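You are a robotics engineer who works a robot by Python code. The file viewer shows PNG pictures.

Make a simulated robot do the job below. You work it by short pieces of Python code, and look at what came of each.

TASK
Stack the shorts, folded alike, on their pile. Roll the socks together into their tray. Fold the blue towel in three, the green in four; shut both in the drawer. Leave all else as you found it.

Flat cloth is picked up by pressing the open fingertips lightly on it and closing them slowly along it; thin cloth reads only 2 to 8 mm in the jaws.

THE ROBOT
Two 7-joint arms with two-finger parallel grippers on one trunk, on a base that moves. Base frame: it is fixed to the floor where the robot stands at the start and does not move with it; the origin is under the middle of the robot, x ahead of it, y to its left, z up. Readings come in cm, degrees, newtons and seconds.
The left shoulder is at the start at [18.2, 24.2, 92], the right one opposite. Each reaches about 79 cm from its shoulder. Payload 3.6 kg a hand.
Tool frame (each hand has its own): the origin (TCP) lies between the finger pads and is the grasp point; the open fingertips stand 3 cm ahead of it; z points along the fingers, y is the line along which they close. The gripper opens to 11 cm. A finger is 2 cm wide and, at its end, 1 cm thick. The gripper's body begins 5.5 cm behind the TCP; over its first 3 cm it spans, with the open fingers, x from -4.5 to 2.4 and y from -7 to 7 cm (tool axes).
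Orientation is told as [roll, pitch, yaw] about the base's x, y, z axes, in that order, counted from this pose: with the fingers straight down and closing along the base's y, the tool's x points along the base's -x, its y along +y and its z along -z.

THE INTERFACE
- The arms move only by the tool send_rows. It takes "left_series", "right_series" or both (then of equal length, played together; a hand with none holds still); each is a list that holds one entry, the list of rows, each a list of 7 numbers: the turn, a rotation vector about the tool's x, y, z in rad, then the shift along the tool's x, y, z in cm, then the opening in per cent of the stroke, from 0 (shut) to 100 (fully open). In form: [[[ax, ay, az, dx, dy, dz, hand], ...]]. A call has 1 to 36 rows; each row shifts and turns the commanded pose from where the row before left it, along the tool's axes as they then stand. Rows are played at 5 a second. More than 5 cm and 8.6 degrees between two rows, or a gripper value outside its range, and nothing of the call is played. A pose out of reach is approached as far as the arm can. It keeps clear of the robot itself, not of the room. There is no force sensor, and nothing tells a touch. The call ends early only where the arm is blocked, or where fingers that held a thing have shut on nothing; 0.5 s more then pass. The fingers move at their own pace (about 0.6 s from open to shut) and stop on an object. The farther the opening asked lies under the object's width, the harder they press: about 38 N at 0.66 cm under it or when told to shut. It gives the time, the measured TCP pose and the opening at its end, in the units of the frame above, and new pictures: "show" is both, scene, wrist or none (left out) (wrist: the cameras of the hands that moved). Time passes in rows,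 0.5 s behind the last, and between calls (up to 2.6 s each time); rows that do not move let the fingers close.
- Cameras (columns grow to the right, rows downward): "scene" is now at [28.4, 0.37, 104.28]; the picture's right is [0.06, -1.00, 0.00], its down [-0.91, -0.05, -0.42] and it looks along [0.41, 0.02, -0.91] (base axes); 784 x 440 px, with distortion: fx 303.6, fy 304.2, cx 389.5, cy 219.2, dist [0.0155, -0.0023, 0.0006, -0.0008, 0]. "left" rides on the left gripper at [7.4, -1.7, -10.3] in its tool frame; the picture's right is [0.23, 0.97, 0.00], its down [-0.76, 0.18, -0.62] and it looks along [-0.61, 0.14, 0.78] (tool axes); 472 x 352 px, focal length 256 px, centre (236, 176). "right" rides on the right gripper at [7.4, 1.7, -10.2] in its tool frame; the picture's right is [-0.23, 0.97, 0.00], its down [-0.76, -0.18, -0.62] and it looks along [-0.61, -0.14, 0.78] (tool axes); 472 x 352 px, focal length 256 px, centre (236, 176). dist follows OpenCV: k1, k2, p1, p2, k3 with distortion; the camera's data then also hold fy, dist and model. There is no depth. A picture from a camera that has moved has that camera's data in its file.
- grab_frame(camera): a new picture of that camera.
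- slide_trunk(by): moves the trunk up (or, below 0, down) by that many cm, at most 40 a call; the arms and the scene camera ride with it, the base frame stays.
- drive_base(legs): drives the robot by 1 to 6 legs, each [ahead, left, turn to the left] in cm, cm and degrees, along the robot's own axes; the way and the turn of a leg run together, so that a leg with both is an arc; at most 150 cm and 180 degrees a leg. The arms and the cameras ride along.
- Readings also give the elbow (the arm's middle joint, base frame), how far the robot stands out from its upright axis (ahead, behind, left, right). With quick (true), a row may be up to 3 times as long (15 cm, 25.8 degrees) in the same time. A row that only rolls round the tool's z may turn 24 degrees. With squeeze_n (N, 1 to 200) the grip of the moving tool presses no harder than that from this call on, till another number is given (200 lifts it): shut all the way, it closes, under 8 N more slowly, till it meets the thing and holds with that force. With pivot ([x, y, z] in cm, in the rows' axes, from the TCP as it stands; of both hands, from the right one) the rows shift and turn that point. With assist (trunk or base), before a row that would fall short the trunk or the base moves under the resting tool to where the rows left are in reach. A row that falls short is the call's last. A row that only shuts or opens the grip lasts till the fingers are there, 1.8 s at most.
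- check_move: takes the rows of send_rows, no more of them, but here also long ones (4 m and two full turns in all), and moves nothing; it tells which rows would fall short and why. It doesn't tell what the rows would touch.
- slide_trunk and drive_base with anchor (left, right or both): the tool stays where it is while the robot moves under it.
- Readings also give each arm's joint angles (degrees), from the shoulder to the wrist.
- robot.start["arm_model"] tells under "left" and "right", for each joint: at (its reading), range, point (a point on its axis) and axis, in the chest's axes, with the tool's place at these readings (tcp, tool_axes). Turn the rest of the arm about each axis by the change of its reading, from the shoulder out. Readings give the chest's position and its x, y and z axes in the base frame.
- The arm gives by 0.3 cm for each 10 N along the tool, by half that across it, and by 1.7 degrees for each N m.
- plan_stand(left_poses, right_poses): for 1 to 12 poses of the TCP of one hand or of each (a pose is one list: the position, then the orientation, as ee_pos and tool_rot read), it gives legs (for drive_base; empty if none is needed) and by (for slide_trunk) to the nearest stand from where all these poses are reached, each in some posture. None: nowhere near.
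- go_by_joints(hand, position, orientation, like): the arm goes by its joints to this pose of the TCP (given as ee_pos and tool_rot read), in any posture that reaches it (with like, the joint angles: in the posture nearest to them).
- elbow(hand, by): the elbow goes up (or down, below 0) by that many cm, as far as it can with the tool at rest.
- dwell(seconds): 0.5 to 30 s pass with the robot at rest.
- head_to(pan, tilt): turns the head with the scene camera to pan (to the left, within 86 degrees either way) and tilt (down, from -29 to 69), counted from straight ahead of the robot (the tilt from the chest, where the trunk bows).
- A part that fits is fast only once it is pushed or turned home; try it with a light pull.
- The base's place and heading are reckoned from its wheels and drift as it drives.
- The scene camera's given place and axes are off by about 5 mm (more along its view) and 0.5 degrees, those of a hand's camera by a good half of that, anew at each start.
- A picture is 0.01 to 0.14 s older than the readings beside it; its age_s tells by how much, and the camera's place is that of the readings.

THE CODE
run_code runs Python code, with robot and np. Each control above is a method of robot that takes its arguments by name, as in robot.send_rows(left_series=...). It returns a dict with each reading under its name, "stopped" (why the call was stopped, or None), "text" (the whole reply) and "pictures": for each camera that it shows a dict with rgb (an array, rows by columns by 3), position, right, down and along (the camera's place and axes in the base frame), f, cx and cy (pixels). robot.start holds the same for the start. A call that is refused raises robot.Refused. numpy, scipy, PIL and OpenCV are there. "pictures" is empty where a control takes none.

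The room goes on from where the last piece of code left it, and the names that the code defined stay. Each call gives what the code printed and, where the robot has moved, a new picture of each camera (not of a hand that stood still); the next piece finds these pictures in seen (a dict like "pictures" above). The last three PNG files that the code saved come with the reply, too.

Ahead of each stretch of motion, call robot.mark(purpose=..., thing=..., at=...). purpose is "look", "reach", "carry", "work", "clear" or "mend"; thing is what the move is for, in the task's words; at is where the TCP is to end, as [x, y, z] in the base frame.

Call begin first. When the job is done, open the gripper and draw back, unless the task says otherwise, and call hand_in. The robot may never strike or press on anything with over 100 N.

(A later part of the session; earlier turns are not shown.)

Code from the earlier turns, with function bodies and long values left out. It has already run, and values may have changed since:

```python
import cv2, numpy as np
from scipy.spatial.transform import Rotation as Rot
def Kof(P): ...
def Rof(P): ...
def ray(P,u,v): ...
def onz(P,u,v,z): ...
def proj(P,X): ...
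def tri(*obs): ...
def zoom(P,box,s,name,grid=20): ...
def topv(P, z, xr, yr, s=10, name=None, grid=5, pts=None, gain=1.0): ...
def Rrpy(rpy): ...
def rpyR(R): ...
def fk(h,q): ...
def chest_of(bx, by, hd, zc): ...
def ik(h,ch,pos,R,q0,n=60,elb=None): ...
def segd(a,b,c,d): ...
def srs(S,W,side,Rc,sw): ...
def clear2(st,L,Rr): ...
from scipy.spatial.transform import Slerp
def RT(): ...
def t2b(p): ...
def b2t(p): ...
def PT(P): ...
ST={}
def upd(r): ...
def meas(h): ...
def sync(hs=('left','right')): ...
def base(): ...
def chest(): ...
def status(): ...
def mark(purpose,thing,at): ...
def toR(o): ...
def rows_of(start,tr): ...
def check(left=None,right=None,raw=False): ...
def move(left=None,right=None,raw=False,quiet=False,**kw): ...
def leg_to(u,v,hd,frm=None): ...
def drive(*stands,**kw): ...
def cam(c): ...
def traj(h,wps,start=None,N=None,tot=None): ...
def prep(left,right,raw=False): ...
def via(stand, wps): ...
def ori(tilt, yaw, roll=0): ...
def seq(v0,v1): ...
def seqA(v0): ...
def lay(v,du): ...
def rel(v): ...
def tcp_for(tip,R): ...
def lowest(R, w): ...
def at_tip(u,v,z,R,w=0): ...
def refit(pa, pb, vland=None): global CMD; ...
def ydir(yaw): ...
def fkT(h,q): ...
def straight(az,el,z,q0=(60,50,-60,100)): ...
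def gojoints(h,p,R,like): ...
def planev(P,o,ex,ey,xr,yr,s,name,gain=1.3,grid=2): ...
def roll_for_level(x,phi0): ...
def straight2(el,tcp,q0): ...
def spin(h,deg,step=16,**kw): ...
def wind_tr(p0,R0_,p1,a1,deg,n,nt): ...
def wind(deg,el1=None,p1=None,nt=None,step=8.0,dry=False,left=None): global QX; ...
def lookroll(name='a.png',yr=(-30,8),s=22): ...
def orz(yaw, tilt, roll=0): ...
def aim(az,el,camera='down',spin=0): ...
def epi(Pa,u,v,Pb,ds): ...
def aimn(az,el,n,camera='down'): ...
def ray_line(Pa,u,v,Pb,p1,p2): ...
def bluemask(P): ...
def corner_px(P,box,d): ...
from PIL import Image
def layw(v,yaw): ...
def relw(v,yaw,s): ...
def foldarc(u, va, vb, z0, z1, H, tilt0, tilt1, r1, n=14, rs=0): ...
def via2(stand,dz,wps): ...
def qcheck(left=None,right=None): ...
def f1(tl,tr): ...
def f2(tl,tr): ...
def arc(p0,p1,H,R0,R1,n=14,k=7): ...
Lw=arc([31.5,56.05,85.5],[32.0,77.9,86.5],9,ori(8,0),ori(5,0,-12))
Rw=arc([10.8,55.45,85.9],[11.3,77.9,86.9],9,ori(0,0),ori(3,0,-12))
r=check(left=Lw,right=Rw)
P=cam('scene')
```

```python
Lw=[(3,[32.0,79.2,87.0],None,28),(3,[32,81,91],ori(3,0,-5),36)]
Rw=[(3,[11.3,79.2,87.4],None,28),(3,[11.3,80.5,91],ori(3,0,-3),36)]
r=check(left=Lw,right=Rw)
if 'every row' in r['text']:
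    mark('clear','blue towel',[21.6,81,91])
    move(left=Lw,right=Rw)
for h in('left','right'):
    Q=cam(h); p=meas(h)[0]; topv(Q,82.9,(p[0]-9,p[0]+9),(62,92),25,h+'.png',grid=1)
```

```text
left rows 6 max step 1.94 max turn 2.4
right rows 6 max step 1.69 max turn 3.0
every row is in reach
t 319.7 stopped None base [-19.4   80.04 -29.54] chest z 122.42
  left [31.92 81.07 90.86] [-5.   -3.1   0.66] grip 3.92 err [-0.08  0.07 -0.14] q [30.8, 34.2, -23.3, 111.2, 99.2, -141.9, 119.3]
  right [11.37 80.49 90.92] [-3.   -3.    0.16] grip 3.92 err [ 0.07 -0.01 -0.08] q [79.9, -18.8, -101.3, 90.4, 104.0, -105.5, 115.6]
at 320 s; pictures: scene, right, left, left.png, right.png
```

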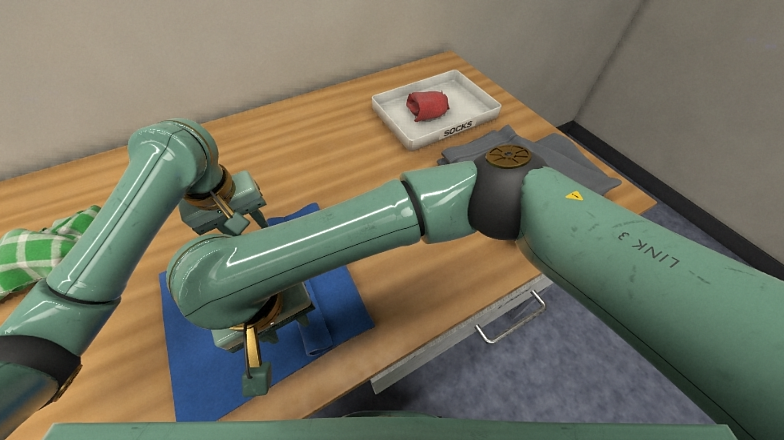

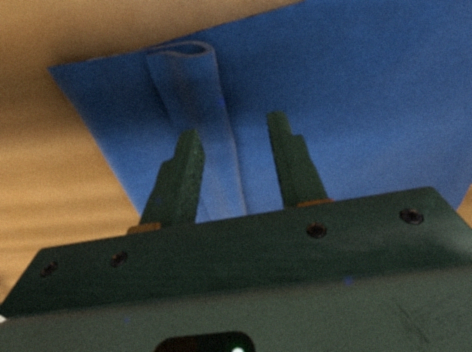

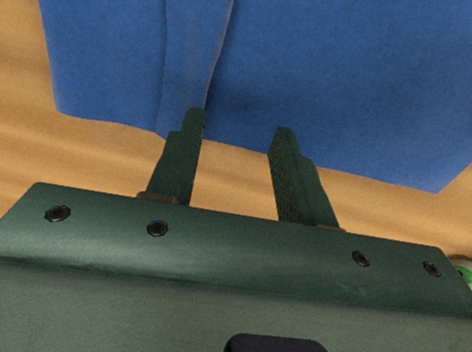

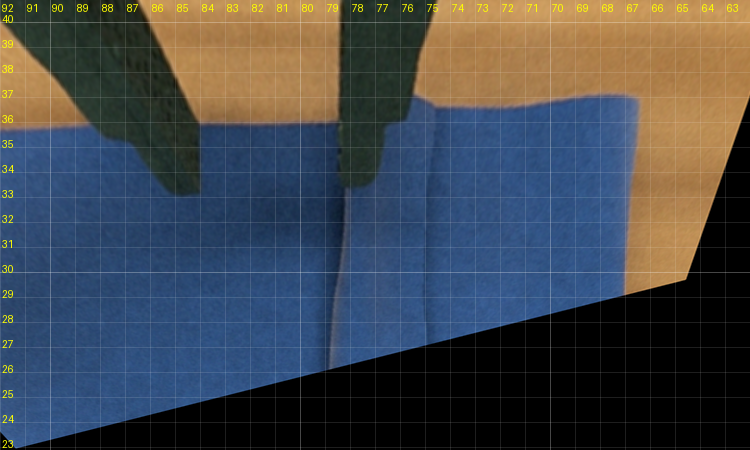

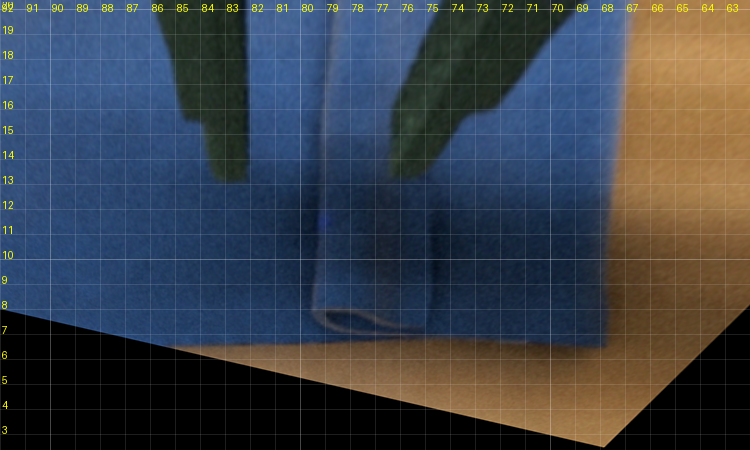

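```python
Lw=[(4,[31,78.2,86.8],ori(0,0),36),(2,[31,78.2,85.9],None,36)]
Rw=[(4,[12,78.2,87.3],ori(0,0),36),(2,[12,78.2,86.4],None,36)]
r=check(left=Lw,right=Rw)
if 'every row' in r['text']:
    mark('work','blue towel',[21.5,78.2,86.2])
    move(left=Lw,right=Rw)
```

```text
left rows 6 max step 1.79 max turn 1.5
right rows 6 max step 1.5 max turn 1.1
every row is in reach
t 321.5 stopped None base [-19.4   80.04 -29.54] chest z 122.45
  left [30.9  78.17 86.03] [-0.1  -0.1   0.26] grip 3.92 err [-0.1  -0.03  0.13] q [32.2, 27.6, -29.4, 101.6, 91.6, -140.1, 117.1]
  right [12.06 78.21 86.45] [-0.2   0.2   0.06] grip 3.92 err [0.06 0.01 0.05] q [73.6, -13.8, -102.1, 86.8, 98.8, -100.2, 105.8]
at 321 s; pictures: scene, right, left
```

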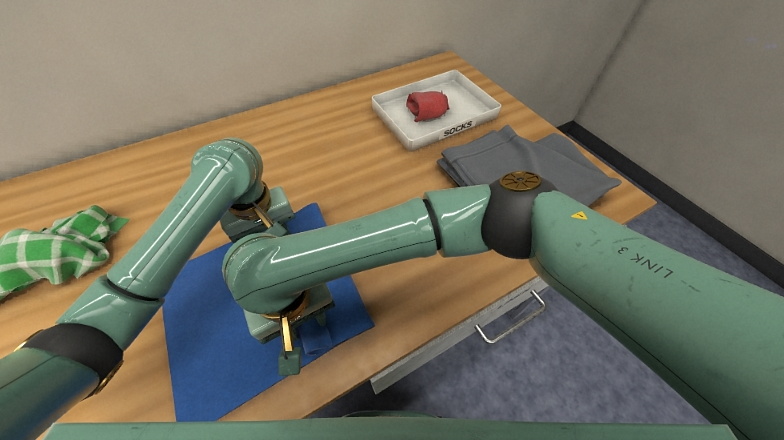

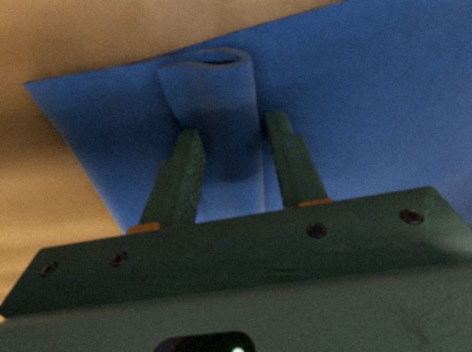

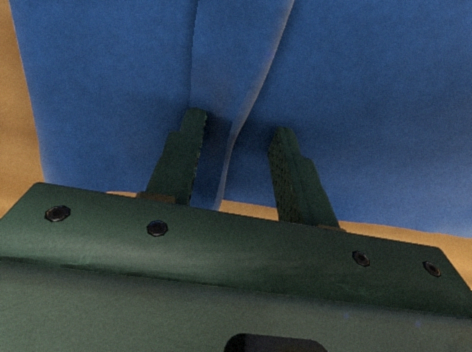

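```python
mark('work','blue towel',[21.5,86.5,86.3])
move(left=[(1,[31,78.4,86.15]),(5,[31,82.4,86.2])],right=[(1,[12,78.4,86.45]),(5,[12,82.4,86.5])])
for h in('left','right'):
    Q=cam(h); p=meas(h)[0]; topv(Q,82.9,(p[0]-9,p[0]+9),(62,92),25,h+'.png',grid=1)
```

```text
t 323.1 stopped None base [-19.4   80.05 -29.54] chest z 122.48
  left [30.83 82.37 86.2 ] [-0.   -0.1   0.26] grip 3.92 err [-0.17 -0.03  0.  ] q [27.4, 33.2, -25.3, 106.5, 93.8, -139.4, 114.9]
  right [12.05 82.37 86.47] [-0.3   0.3   0.06] grip 3.92 err [ 0.05 -0.03 -0.03] q [72.1, -21.3, -102.7, 79.9, 99.2, -100.4, 106.5]
at 323 s; pictures: scene, right, left, left.png, right.png
```

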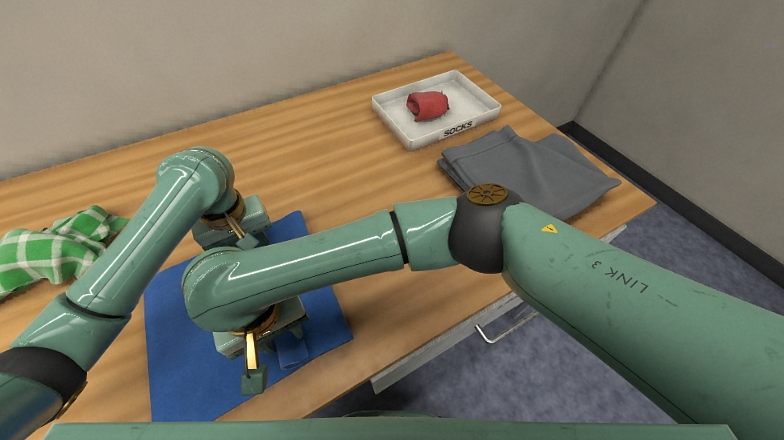

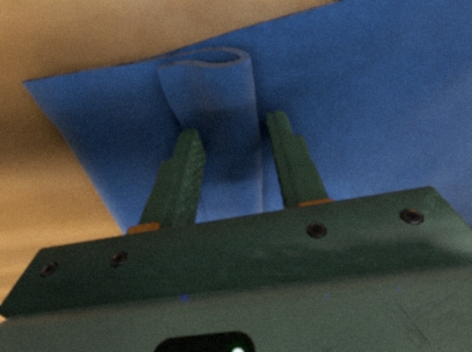

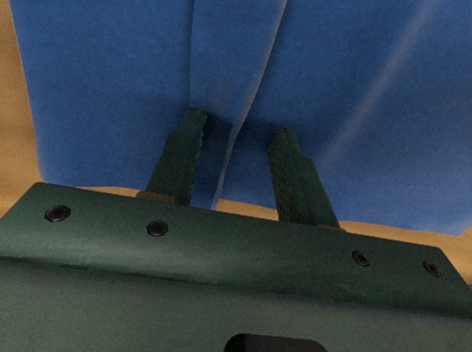

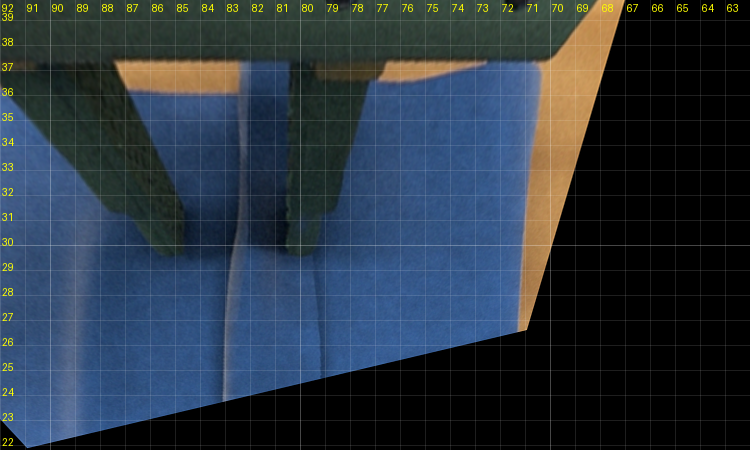

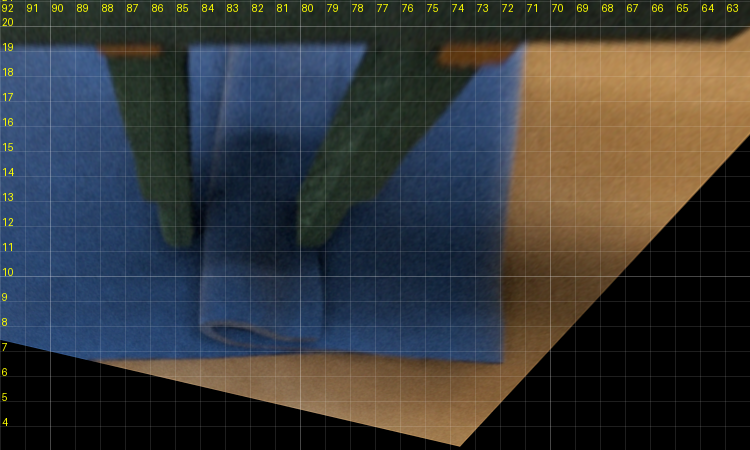

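```python
def setw(u,zc):
    R=ori(0,0,4.4)
    return [(2,[u,81.8,zc+1.3],None,33),(3,[u,78.0,zc+1.2],R,30),(3,[u,78.0,zc-0.35],R,30)]
mark('mend','blue towel',[21.5,78,85.9])
move(left=setw(31,86.0),right=setw(12,86.4))
```

```text
t 325.0 stopped None base [-19.4   80.04 -29.54] chest z 122.49
  left [30.84 77.96 85.9 ] [ 4.3  -0.2   0.36] grip 3.28 err [-0.16 -0.04  0.25] q [38.9, 31.4, -40.4, 99.1, 94.8, -137.3, 121.5]
  right [12.07 78.02 86.4 ] [ 4.7  -0.1   0.06] grip 3.31 err [0.07 0.02 0.35] q [70.9, -10.2, -99.3, 89.2, 95.7, -97.4, 102.4]
at 325 s; pictures: scene, right, left
```

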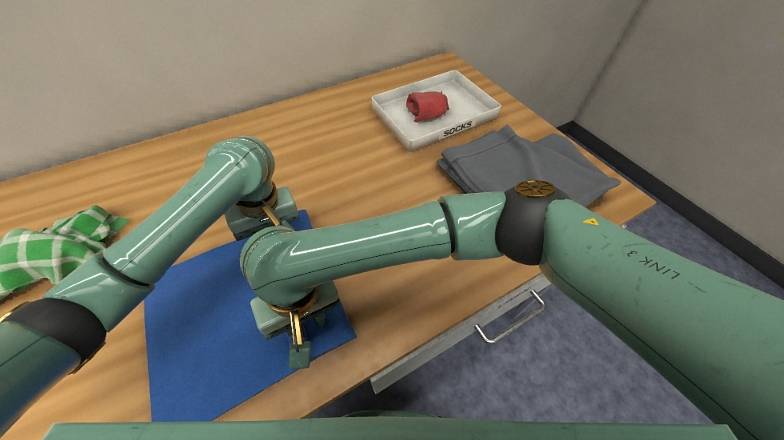

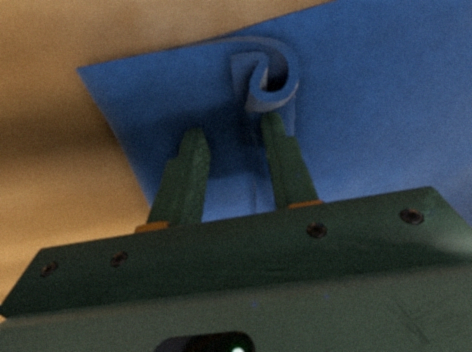

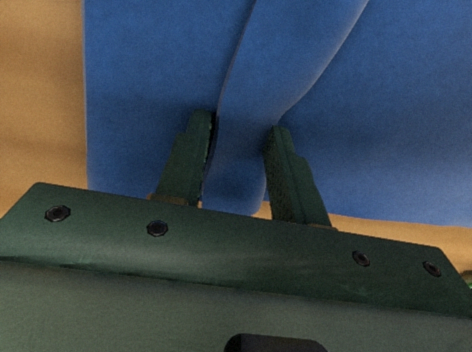

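```python
for h in('left','right'):
    Q=cam(h); zoom(Q,(120,0,380,230),3.5,h+'.png',0) 
    im=np.asarray(Image.open(h+'.png')).astype(float); Image.fromarray(np.clip(im*1.7,0,255).astype(np.uint8)).save(h+'.png')
Q=cam('left'); topv(Q,83.2,(22,40),(66,92),30,'t.png',grid=1,gain=1.5);
```

```text
Traceback (most recent call last):
  File "code122", line 2, in <module>
    Q=cam(h); zoom(Q,(120,0,380,230),3.5,h+'.png',0)
              ~~~~^^^^^^^^^^^^^^^^^^^^^^^^^^^^^^^^^^
  File "code4", line 32, in zoom
    im=im.resize((im.width*s,im.height*s),Image.BICUBIC); d=ImageDraw.Draw(im)
TypeError: 'float' object cannot be interpreted as an integer
at 325 s; pictures: none, as the robot has not moved
```

```python
def zz(c,box,s,name,gain=1.6):
    Q=cam(c) if isinstance(c,str) else c
    im=Image.fromarray(np.clip(np.asarray(Q['rgb']).astype(float)*gain,0,255).astype(np.uint8)).crop(box)
    im.resize((int(im.width*s),int(im.height*s)),Image.BICUBIC).save(name); return Q
for h in('left','right'): zz(h,(120,0,380,230),3,h+'.png')
Q=cam('left'); topv(Q,83.2,(22,40),(66,92),30,'t.png',grid=1,gain=1.5);
```

```text
at 325 s; pictures: left.png, right.png, t.png
```

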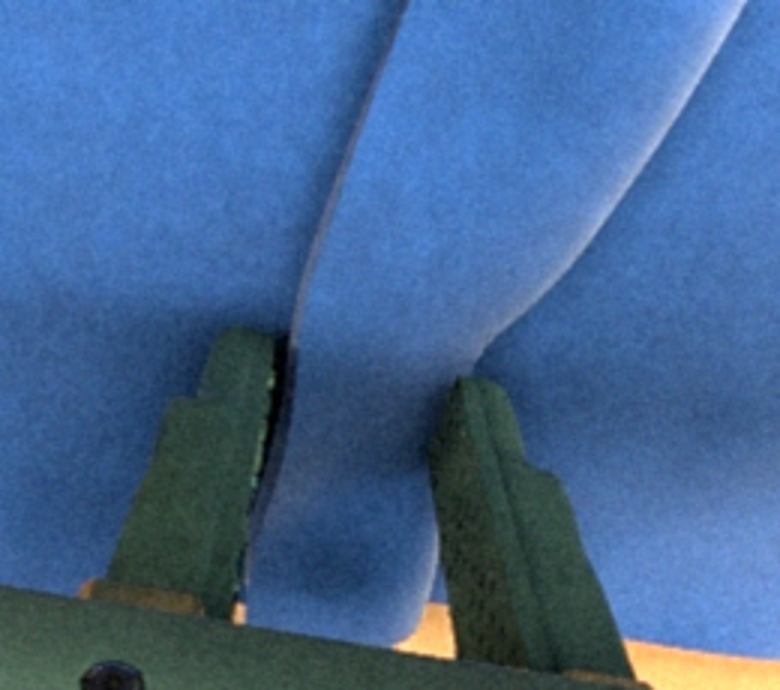

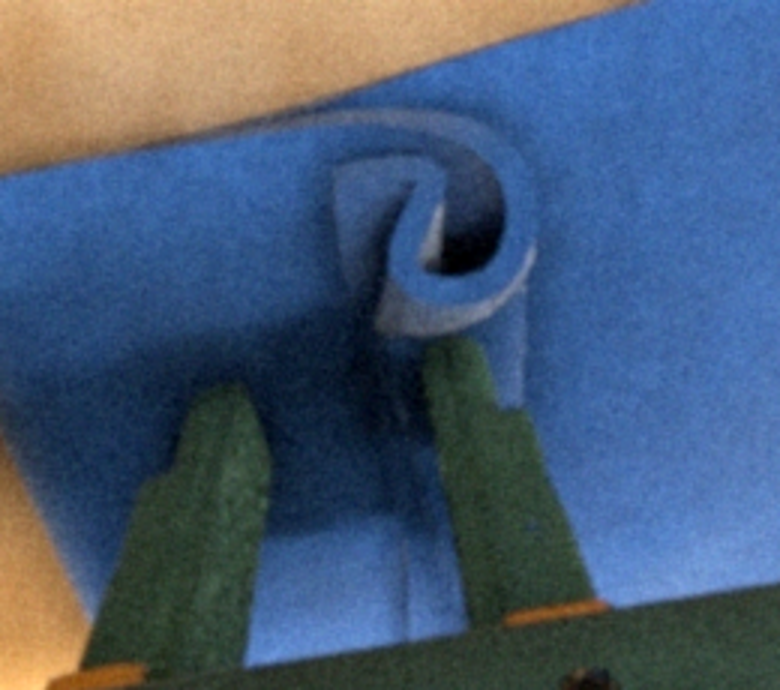

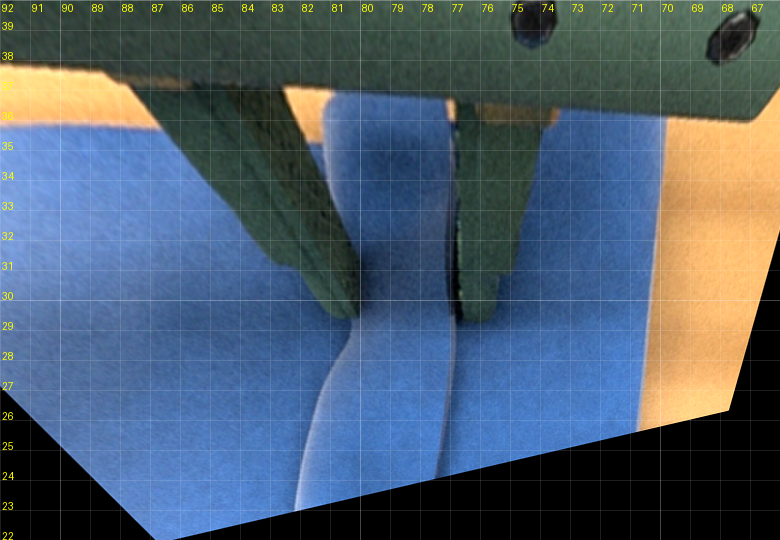

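```python
def spreadw(u,vh,z0,w0,w1,dz,n=10):
    out=[]
    for i,w in enumerate(np.linspace(w0,w1,6)):
        th=np.degrees(np.arcsin(dz/(w+1)))
        out.append((1 if i==0 else n/5,[u,vh+w/2-3*np.sin(np.radians(th)),z0+(w/2+1)*np.sin(np.radians(th))],ori(0,0,th),w/11*100))
    return out
mark('mend','blue towel',[12,81,86.1])
move(right=spreadw(12,76.62,85.83,3.3,9.0,0.45),left=[(3,[31,79.2,86.6],ori(0,0,3),50),(4,[31,79.5,89.3],None,50),(4,None,None,30)])
for h in('left','right'): zz(h,(60,0,420,230),2.2,h+'.png')
```

```text
t 327.5 stopped None base [-19.4   80.04 -29.54] chest z 122.47
  left [30.89 79.44 89.15] [3.2  0.   0.36] grip 3.31 err [-0.11 -0.06 -0.15] q [41.1, 36.6, -40.5, 104.8, 103.8, -140.5, 126.9]
  right [12.08 80.86 86.23] [ 2.   -0.2   0.16] grip 9.04 err [ 0.08 -0.12  0.15] q [70.9, -16.9, -101.1, 83.9, 96.6, -99.4, 105.2]
at 328 s; pictures: scene, right, left, left.png, right.png
```

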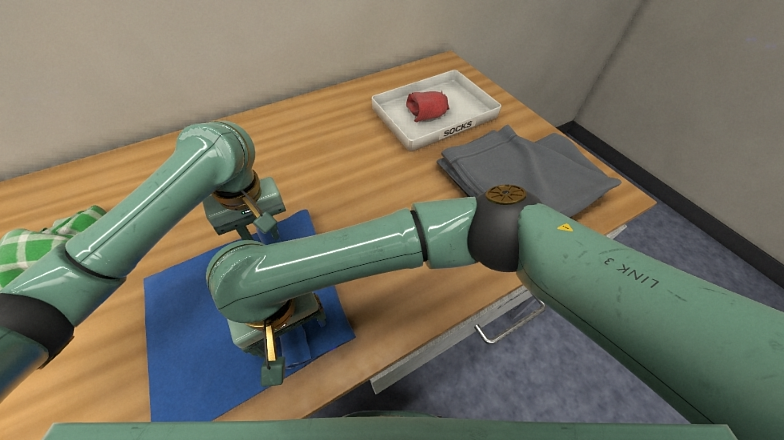

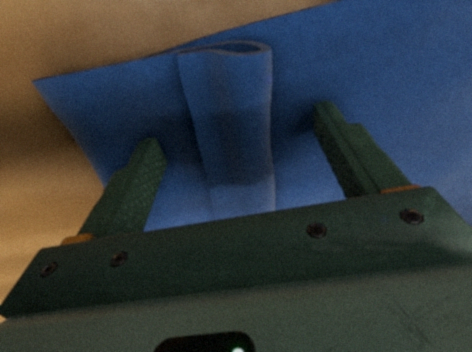

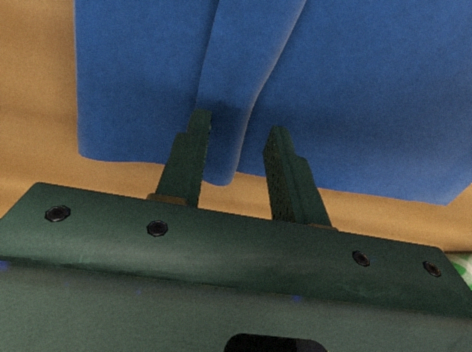

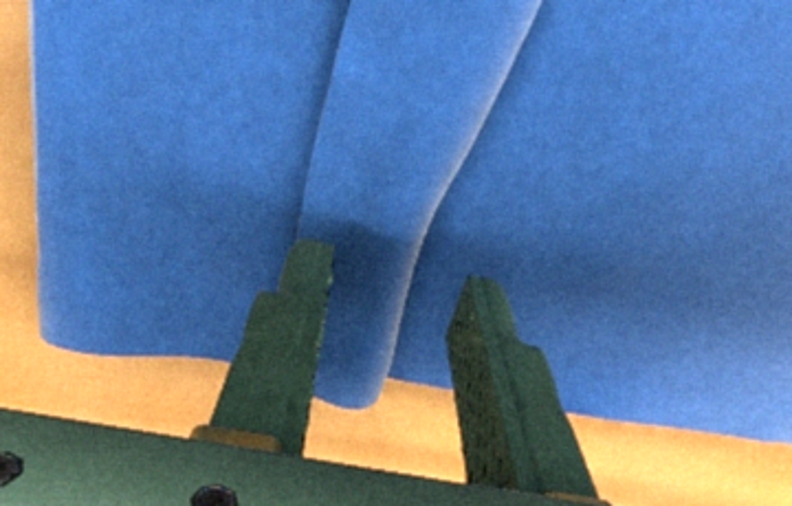

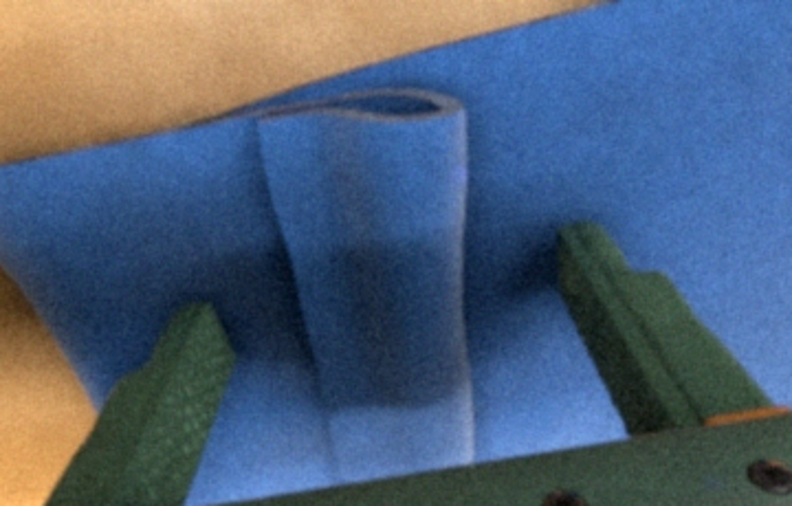

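```python
Q=cam('left'); topv(Q,83.1,(22,40),(66,92),30,'left.png',grid=1,gain=1.5);
Q=cam('right'); topv(Q,83.1,(3,21),(66,92),30,'right.png',grid=1,gain=1.7);
P=cam('scene'); topv(P,82.8,(-5,50),(55,115),12,'t.png');
```

```text
at 328 s; pictures: left.png, right.png, t.png
```

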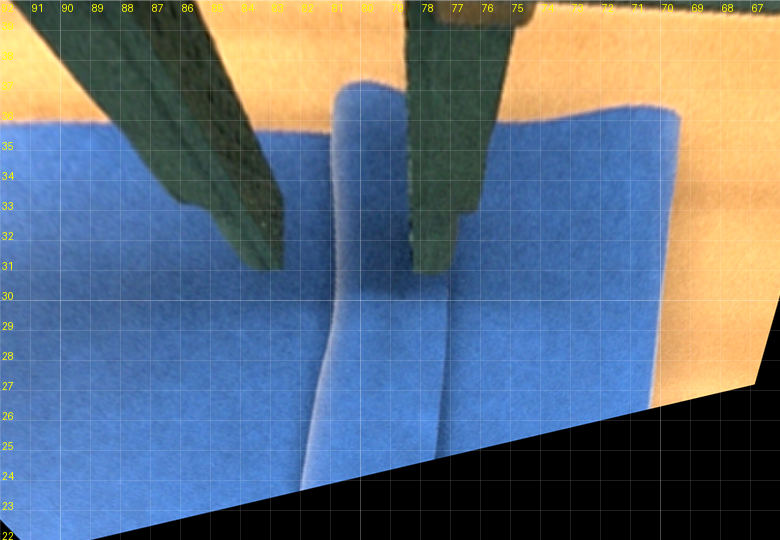

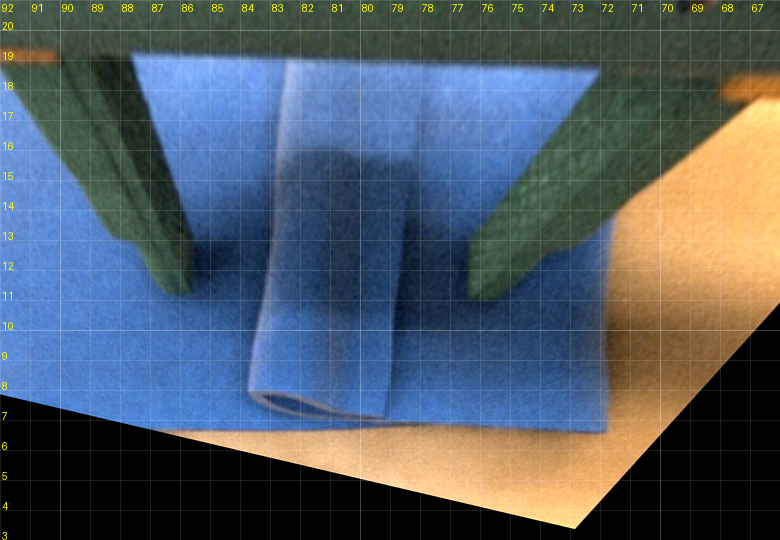

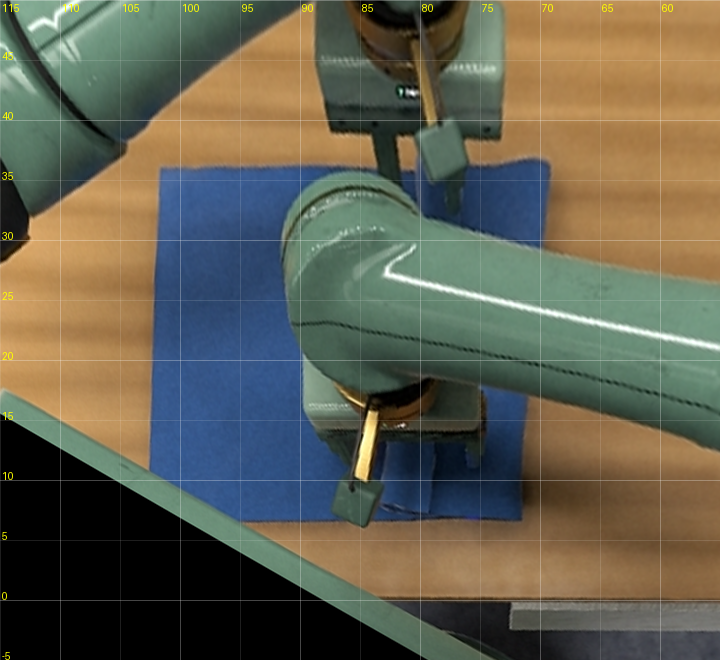

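```python
def spose(u,vh,z0,w):
    dz=0.12+0.0015*(w+1)**2; th=np.degrees(np.arcsin(dz/(w+1))); s=np.sin(np.radians(th))
    return [u,vh+w/2-3*s,z0+(w/2+1)*s],ori(0,0,th),w/11*100
def setd(u,vh,z0,first):
    p,R,g=spose(u,vh,z0,1.35); 
    return [first,(4,[p[0],p[1],p[2]+2.4],R,g),(2,[p[0],p[1],p[2]+0.9],R,g),(2,p,R,g)]
mark('mend','blue towel',[21.5,76,85.8])
move(right=setd(12,76.0,85.78,(3,[12,80.8,88.4],None,82)),left=setd(31,74.25,85.42,(3,[31,77.5,88.8],None,22)))
for h in('left','right'): zz(h,(60,0,420,230),2.2,h+'.png')
```

```text
t 330.1 stopped None base [-19.4   80.04 -29.54] chest z 122.53
  left [30.89 74.7  85.81] [ 2.9  -0.4   0.36] grip 1.3 err [-0.11 -0.06  0.3 ] q [41.0, 26.6, -41.3, 95.0, 91.8, -135.8, 120.6]
  right [12.07 76.53 86.12] [2.9  0.   0.16] grip 1.4 err [0.07 0.01 0.25] q [71.8, -8.9, -100.2, 90.0, 96.2, -98.1, 102.6]
at 330 s; pictures: scene, right, left, left.png, right.png
```

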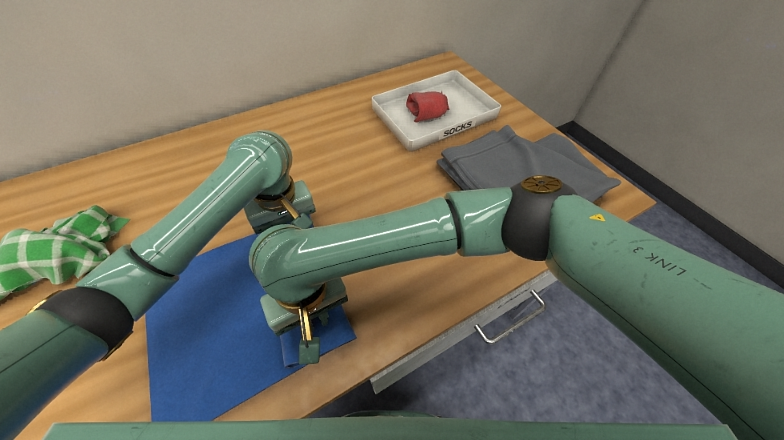

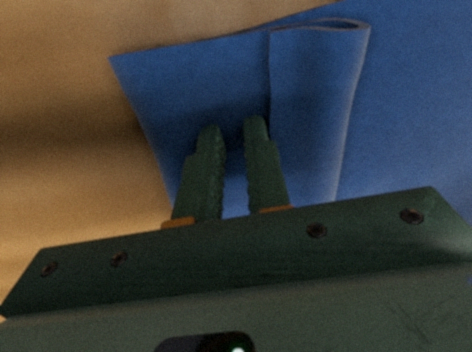

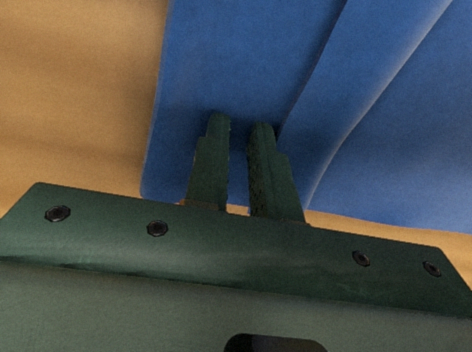

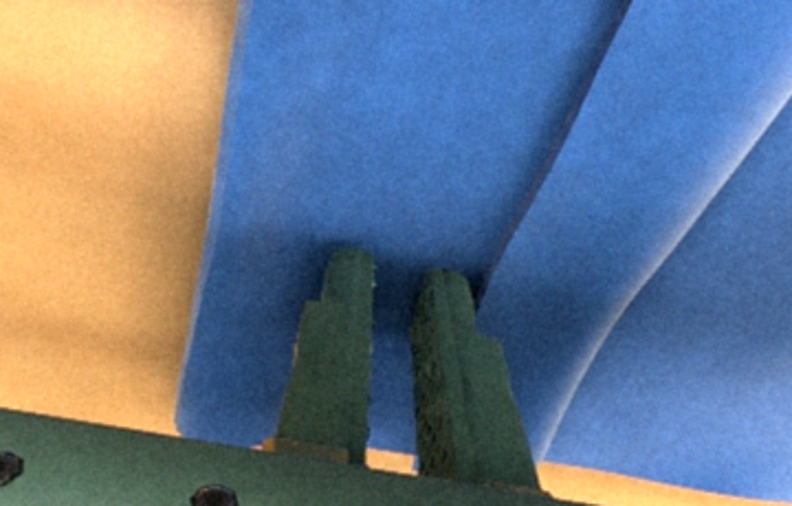

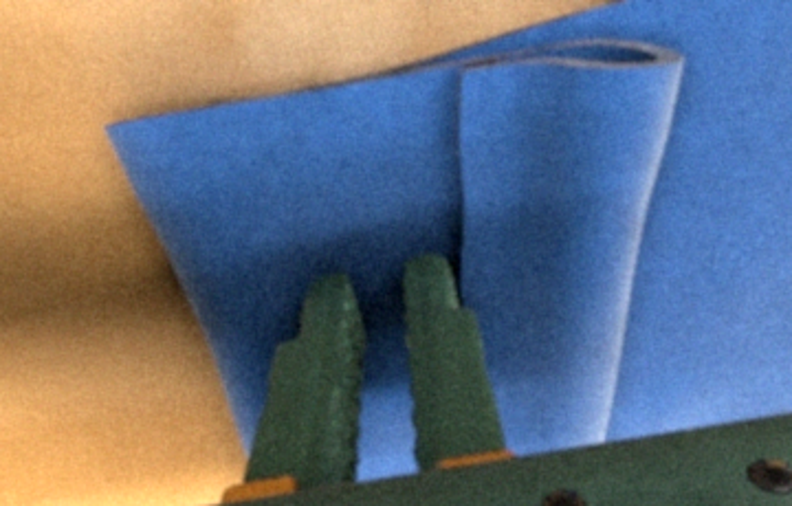

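```python
def spr(u,vh,z0,w0,w1,n=12):
    return [(n/6,)+tuple(spose(u,vh,z0,w)) for w in np.linspace(w0,w1,7)[1:]]
mark('mend','blue towel',[21.5,80.5,85.8])
move(right=spr(12,76.0,85.78,1.35,10.8),left=spr(31,74.25,85.42,1.35,10.8))
for h in('left','right'): zz(h,(40,0,440,230),2.0,h+'.png')
```

```text
t 332.8 stopped None base [-19.4   80.04 -29.54] chest z 122.47
  left [30.87 79.33 85.87] [0.9  0.1  0.26] grip 10.76 err [-0.13 -0.24  0.27] q [35.0, 33.9, -36.1, 102.3, 93.1, -133.2, 116.8]
  right [12.06 81.1  86.17] [ 1.   -0.1   0.06] grip 10.76 err [ 0.06 -0.21  0.21] q [71.3, -18.0, -101.8, 82.7, 97.3, -99.8, 105.7]
at 333 s; pictures: scene, right, left, left.png, right.png
```

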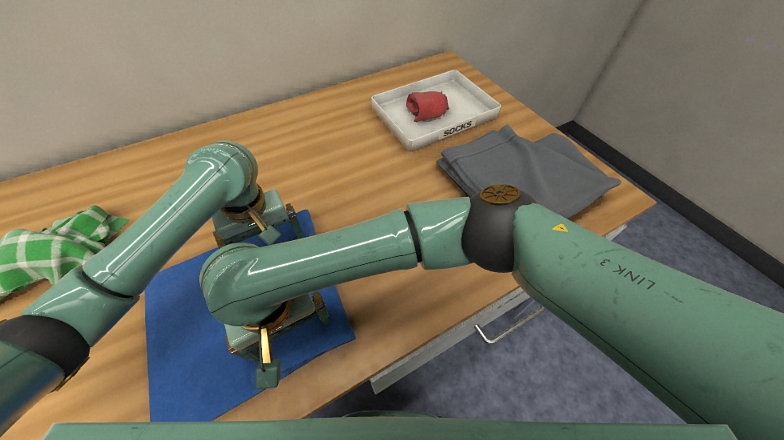

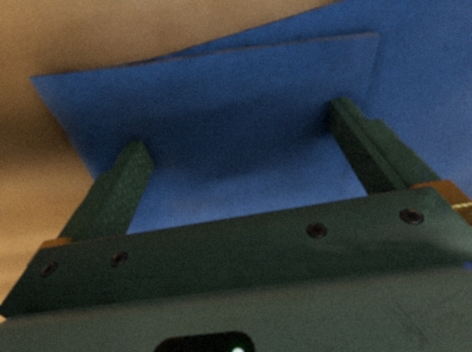

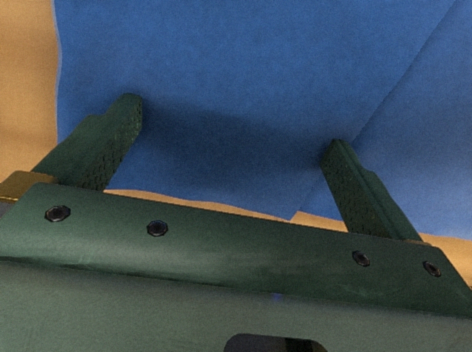

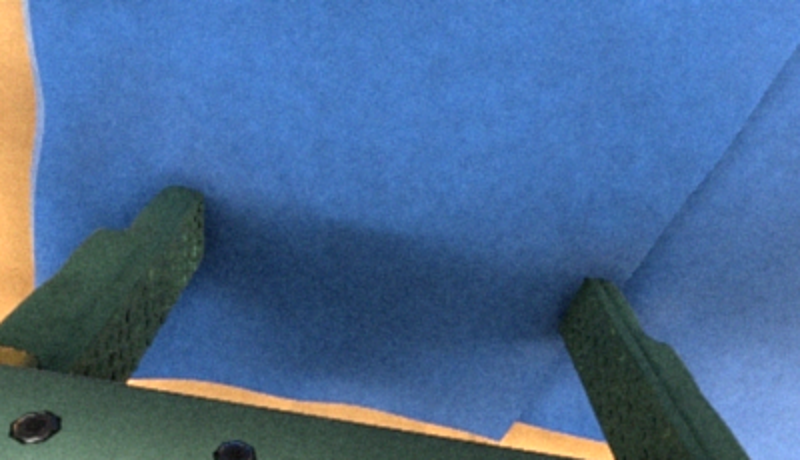

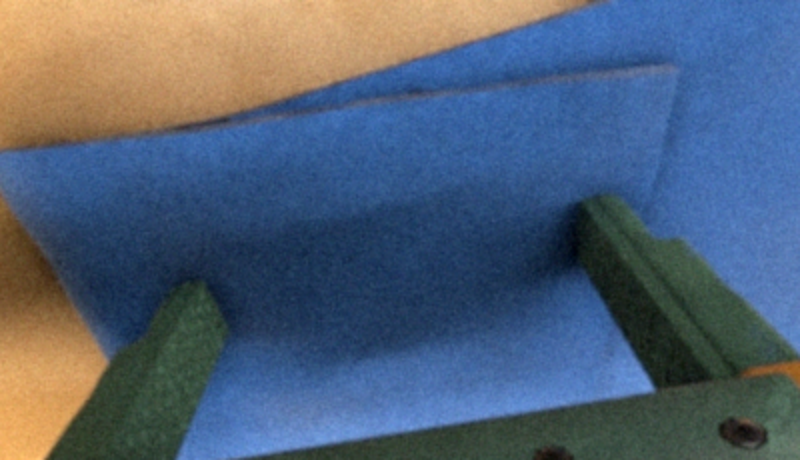

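```python
mark('reach','blue towel',[20.5,99,91])
move(left=[(2,[31,79.5,88],ori(0,0),98),(3,[31.5,80,92],ori(3,0),30)],right=[(2,[12,81.2,88.3],ori(0,0),98),(3,[12,81,92],None,30)],quiet=True)
print(b2t(ST['left_elbow']),b2t(ST['right_elbow']))
drive((-21,98,-30));
P=cam('scene'); topv(P,82.8,(-5,50),(55,115),12,'t.png');
for h in('left','right'):
    Q=cam(h); p=meas(h)[0]; topv(Q,82.6,(p[0]-10,p[0]+10),(82,110),25,h+'.png',grid=1,gain=1.4)
```

```text
[ 20.87 106.18 103.29] [  3.39  53.41 112.91]
t 336.6 stopped None base [-21.24  97.6  -29.54] chest z 122.51
  left [29.98 97.71 91.9 ] [ 0.   -2.9   0.16] grip 3.31 err [0. 0. 0.] q [42.2, 40.2, -39.5, 109.9, 104.5, -138.2, 126.9]
  right [10.72 98.81 91.93] [ 0.    0.1  -0.04] grip 3.31 err [0. 0. 0.] q [78.3, -18.3, -97.5, 87.7, 106.5, -106.4, 111.7]
at 337 s; pictures: scene, right, left, t.png, left.png, right.png
```

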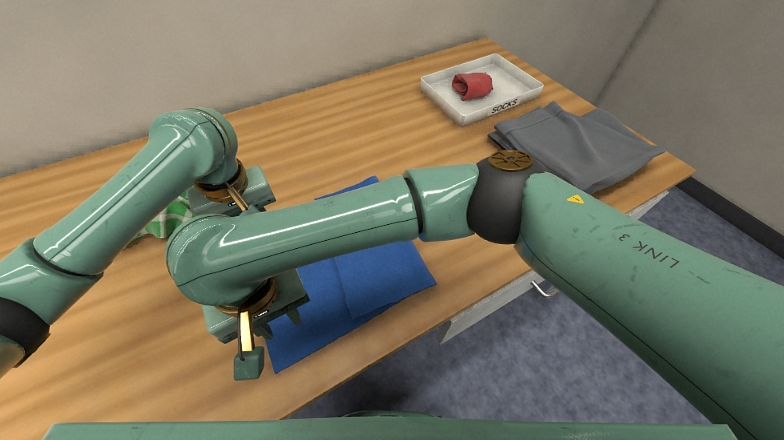

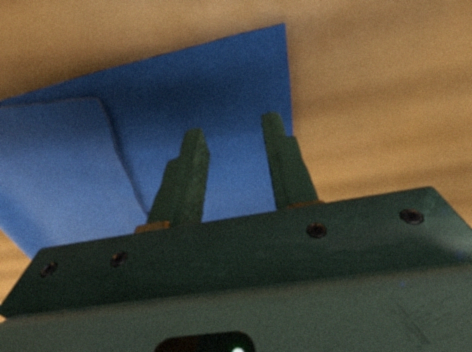

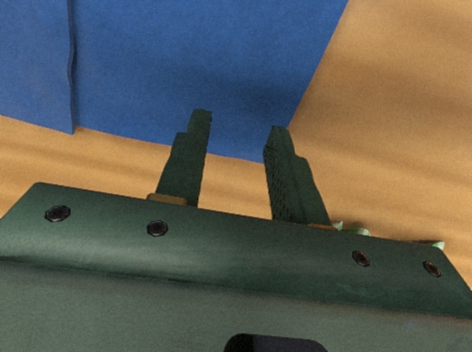

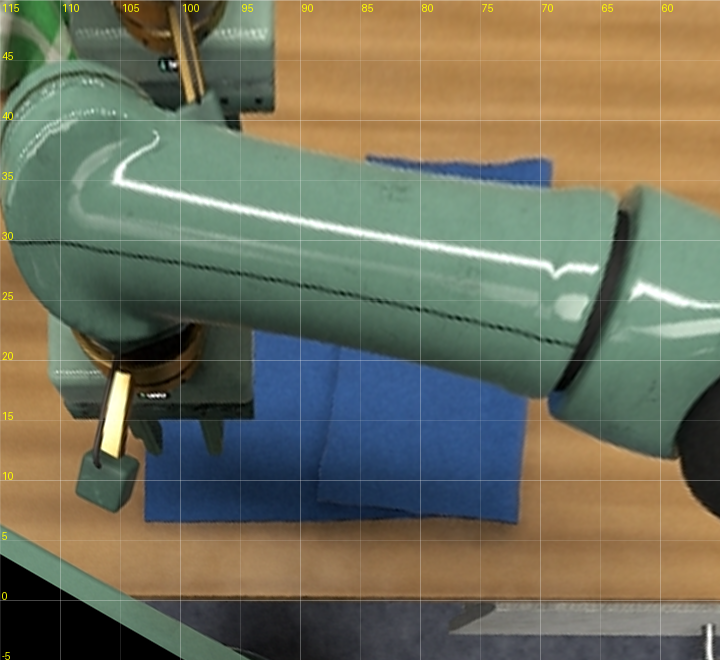

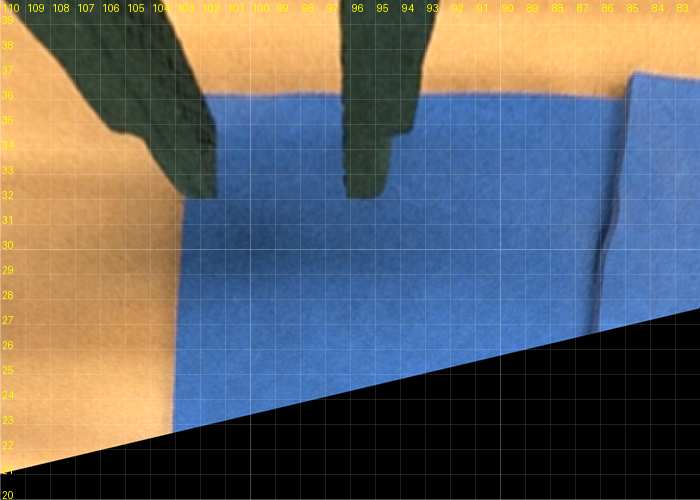

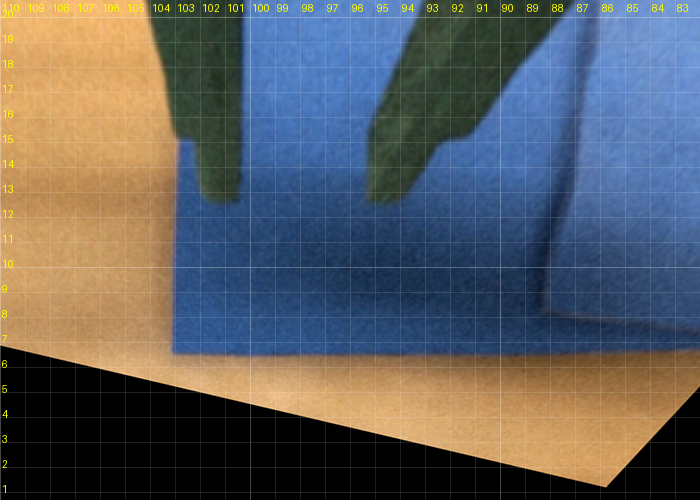

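```python
def epose(u,vin,z0,w,th,sg,tilt=0):
    # edge pinch: inner finger's face at vin, outer finger on the side sg (+1: +v); the outer one lower by the roll th
    s=np.sin(np.radians(th))
    return [u,vin+sg*(w/2+3*s),z0-w/2*s],ori(tilt,0,-sg*th),w/11*100
pl,Rl,g=epose(32.3,99.45,85.12,3.6,3.6,1); pr,Rr,_=epose(10.5,99.8,85.5,3.6,3.6,1)
Lw=[(4,[pl[0],pl[1],86.6],Rl,g),(2,pl,Rl,g)]; Rw=[(4,[pr[0],pr[1],87],Rr,g),(2,pr,Rr,g)]
La=arc([32.3,100,85.5],[32.5,74.6,87],11,ori(0,0,-7),ori(12,0,5)); Ra=arc([10.5,100.4,85.9],[10.9,77.8,87.4],10,ori(0,0,-7),ori(3,0,10))
print(qcheck(Lw+La,Rw+Ra))
mark('reach','blue towel',[21.4,101.6,85.3])
move(left=Lw,right=Rw)
for h in('left','right'): zz(h,(100,20,380,230),2.5,h+'.png')
```

```text
right hand would fall short: row 4 (row 4: joint 2 at its end (1 is at the shoulder); short by 0.8 cm and 1.0 degrees
t 337.8 stopped None base [-21.23  97.56 -29.54] chest z 122.6
  left [ 32.33 101.39  86.57] [-3.4  -0.3   0.06] grip 3.6 err [ 0.03 -0.05  1.56] q [30.5, 40.0, -28.1, 102.8, 92.2, -125.0, 104.3]
  right [ 10.59 101.51  87.79] [-2.6   0.1  -0.04] grip 3.6 err [ 0.09 -0.28  2.4 ] q [58.1, -23.5, -90.4, 77.7, 93.8, -122.9, 112.0]
at 338 s; pictures: scene, right, left, left.png, right.png
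```

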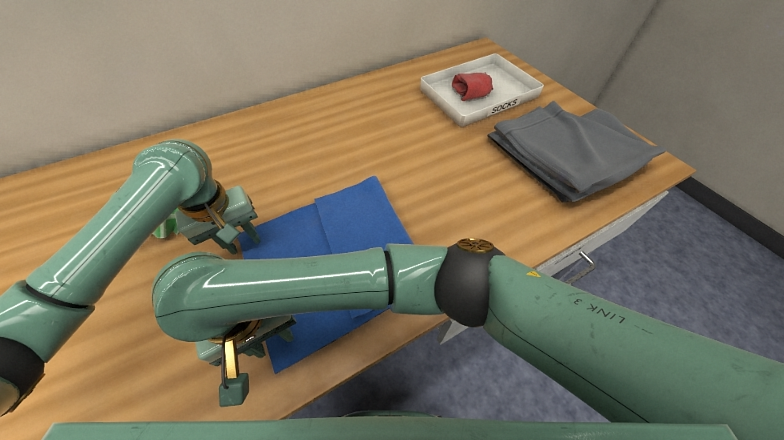

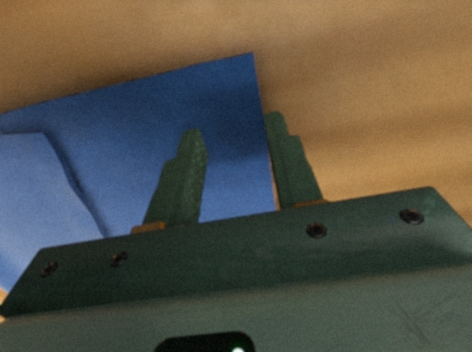

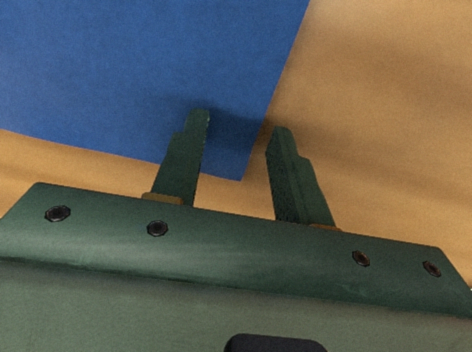

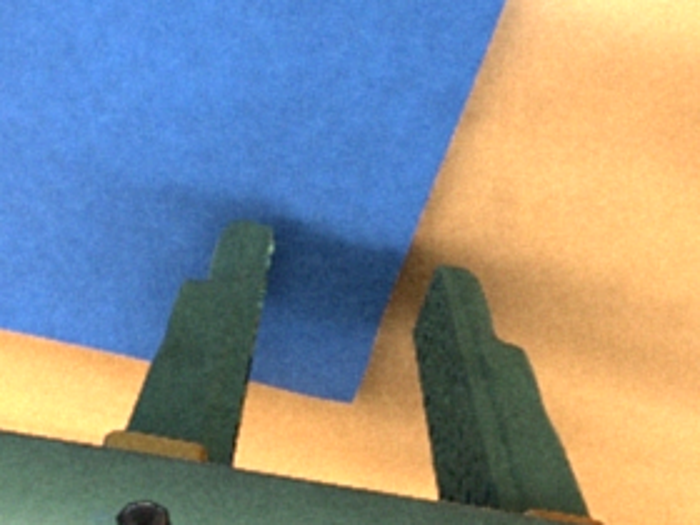

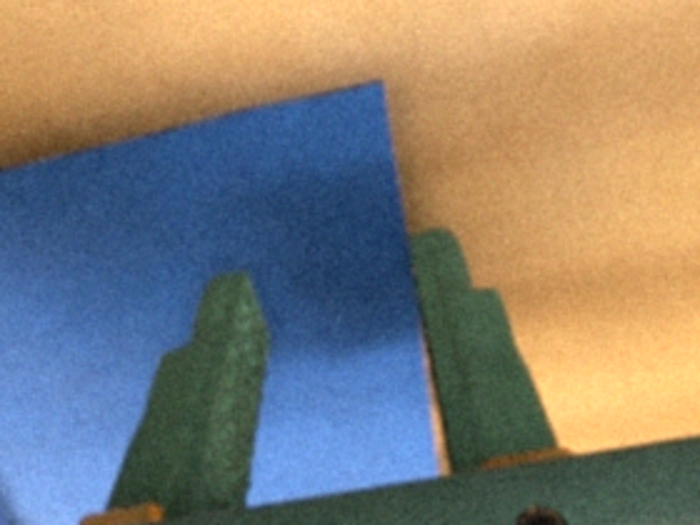

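```python
print(ST['taken']); sync(); 
Lw=[(3,pl,Rl,g)]; Rw=[(3,pr,Rr,g)]
print(qcheck(Lw,Rw))
pr2,Rr2,_=epose(10.5,99.8,85.5,0.6,7,1); pl2,Rl2,_=epose(32.3,99.45,85.12,0.6,7,1)
print(qcheck(Lw+[(5,pl2,Rl2,0)]+La,Rw+[(5,pr2,Rr2,0)]+Ra))
print(robot.start['arm_model']['right'])
```

```text
right hand would fall short: row 2, 3 (row 2: joint 2 at its end (1 is at the shoulder); short by 0.8 cm and 0.0 degrees; no clear posture reaches the last pose from here; it does with the base 0.0 cm ahead and 10.0 to the left; it does with the tool turned by [12.0, 9.0, -1.0] degrees about the base axes
right hand would fall short: row 1, 2, 3 (row 1: joint 2 at its end (1 is at the shoulder); short by 0.6 cm and 0.0 degrees
{'at': [138.35, 42.11, -76.09, 125.72, -106.87, 128.69, -137.25], 'range': [[-66.0, 170.0], [-23.0, 147.0], [-147.0, 147.0], [2.0, 144.0], [-164.0, 164.0], [-164.0, 164.0], [-172.0, 172.0]], 'point': [[1.92, -17.37, 0.0], [1.92, -24.18, 0.0], [6.53, -30.45, 5.19], [18.02, -43.0, 19.19], [18.85, -34.36, 23.46], [17.23, -15.25, 27.39], [19.8, -15.26, 22.53]], 'axis': [[0.0, -1.0, 0.0], [0.7478, 0.0001, -0.6639], [0.4925, -0.6706, 0.5547], [-0.8329, -0.1784, 0.5239], [-0.0826, 0.9761, 0.201], [-0.2854, 0.6359, -0.7171], [0.4657, -0.0023, -0.8849]], 'slides': [False, False, False, False, False, False, False], 'tcp': [26.08, -15.29, 10.58], 'tool_axes': [[-0.8849, 0.002, -0.4657], [0.0028, 1.0, -0.0011], [0.4657, -0.0023, -0.8849]]}
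at 338 s; pictures: scene
```

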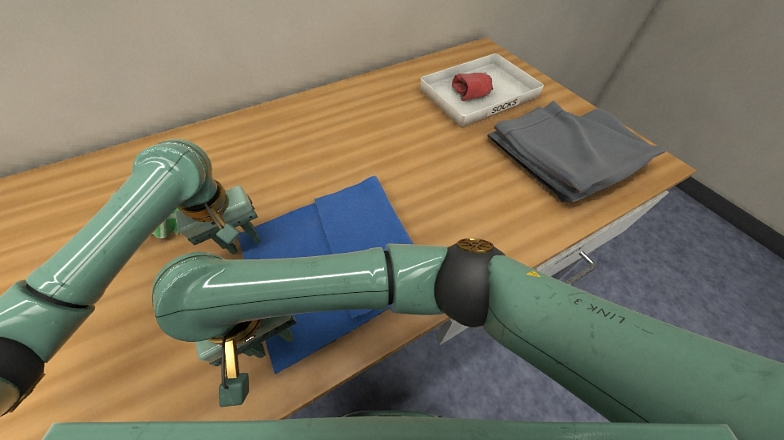

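```python
b=base()
for st,tr in [(b,-6),(b,-10),((b[0],b[1]+3,b[2]),0),((b[0],b[1]+2,b[2]),-5),((b[0]-1,b[1]+3,b[2]),0)]:
    pr,Rr,_=epose(10.5,99.8,85.5,3.6,3.6,1,tr); pr2,Rr2,_=epose(10.5,99.8,85.5,0.6,7,1,tr)
    Ra=arc(pr2,[10.9,77.8,87.4],10,Rr2,ori(3,0,10))
    print(np.round(st,1),tr,qcheck(via(st,[(3,pl,Rl,g),(5,pl2,Rl2,0)]+La),via(st,[(3,pr,Rr,g),(5,pr2,Rr2,0)]+Ra)))
```

```text
[-21.2  97.6 -29.5] -6 right hand would fall short: row 1, 2, 3 (row 1: joint 2 at its end (1 is at the shoulder); short by 1.0 cm and 2.0 degrees
[-21.2  97.6 -29.5] -10 right hand would fall short: row 1, 2, 3 (row 1: joint 2 at its end (1 is at the shoulder); short by 1.0 cm and 3.0 degrees
[-21.2 100.6 -29.5] 0 every row is in reach
[-21.2  99.6 -29.5] -5 every row is in reach
[-22.2 100.6 -29.5] 0 every row is in reach
at 338 s; pictures: scene
```

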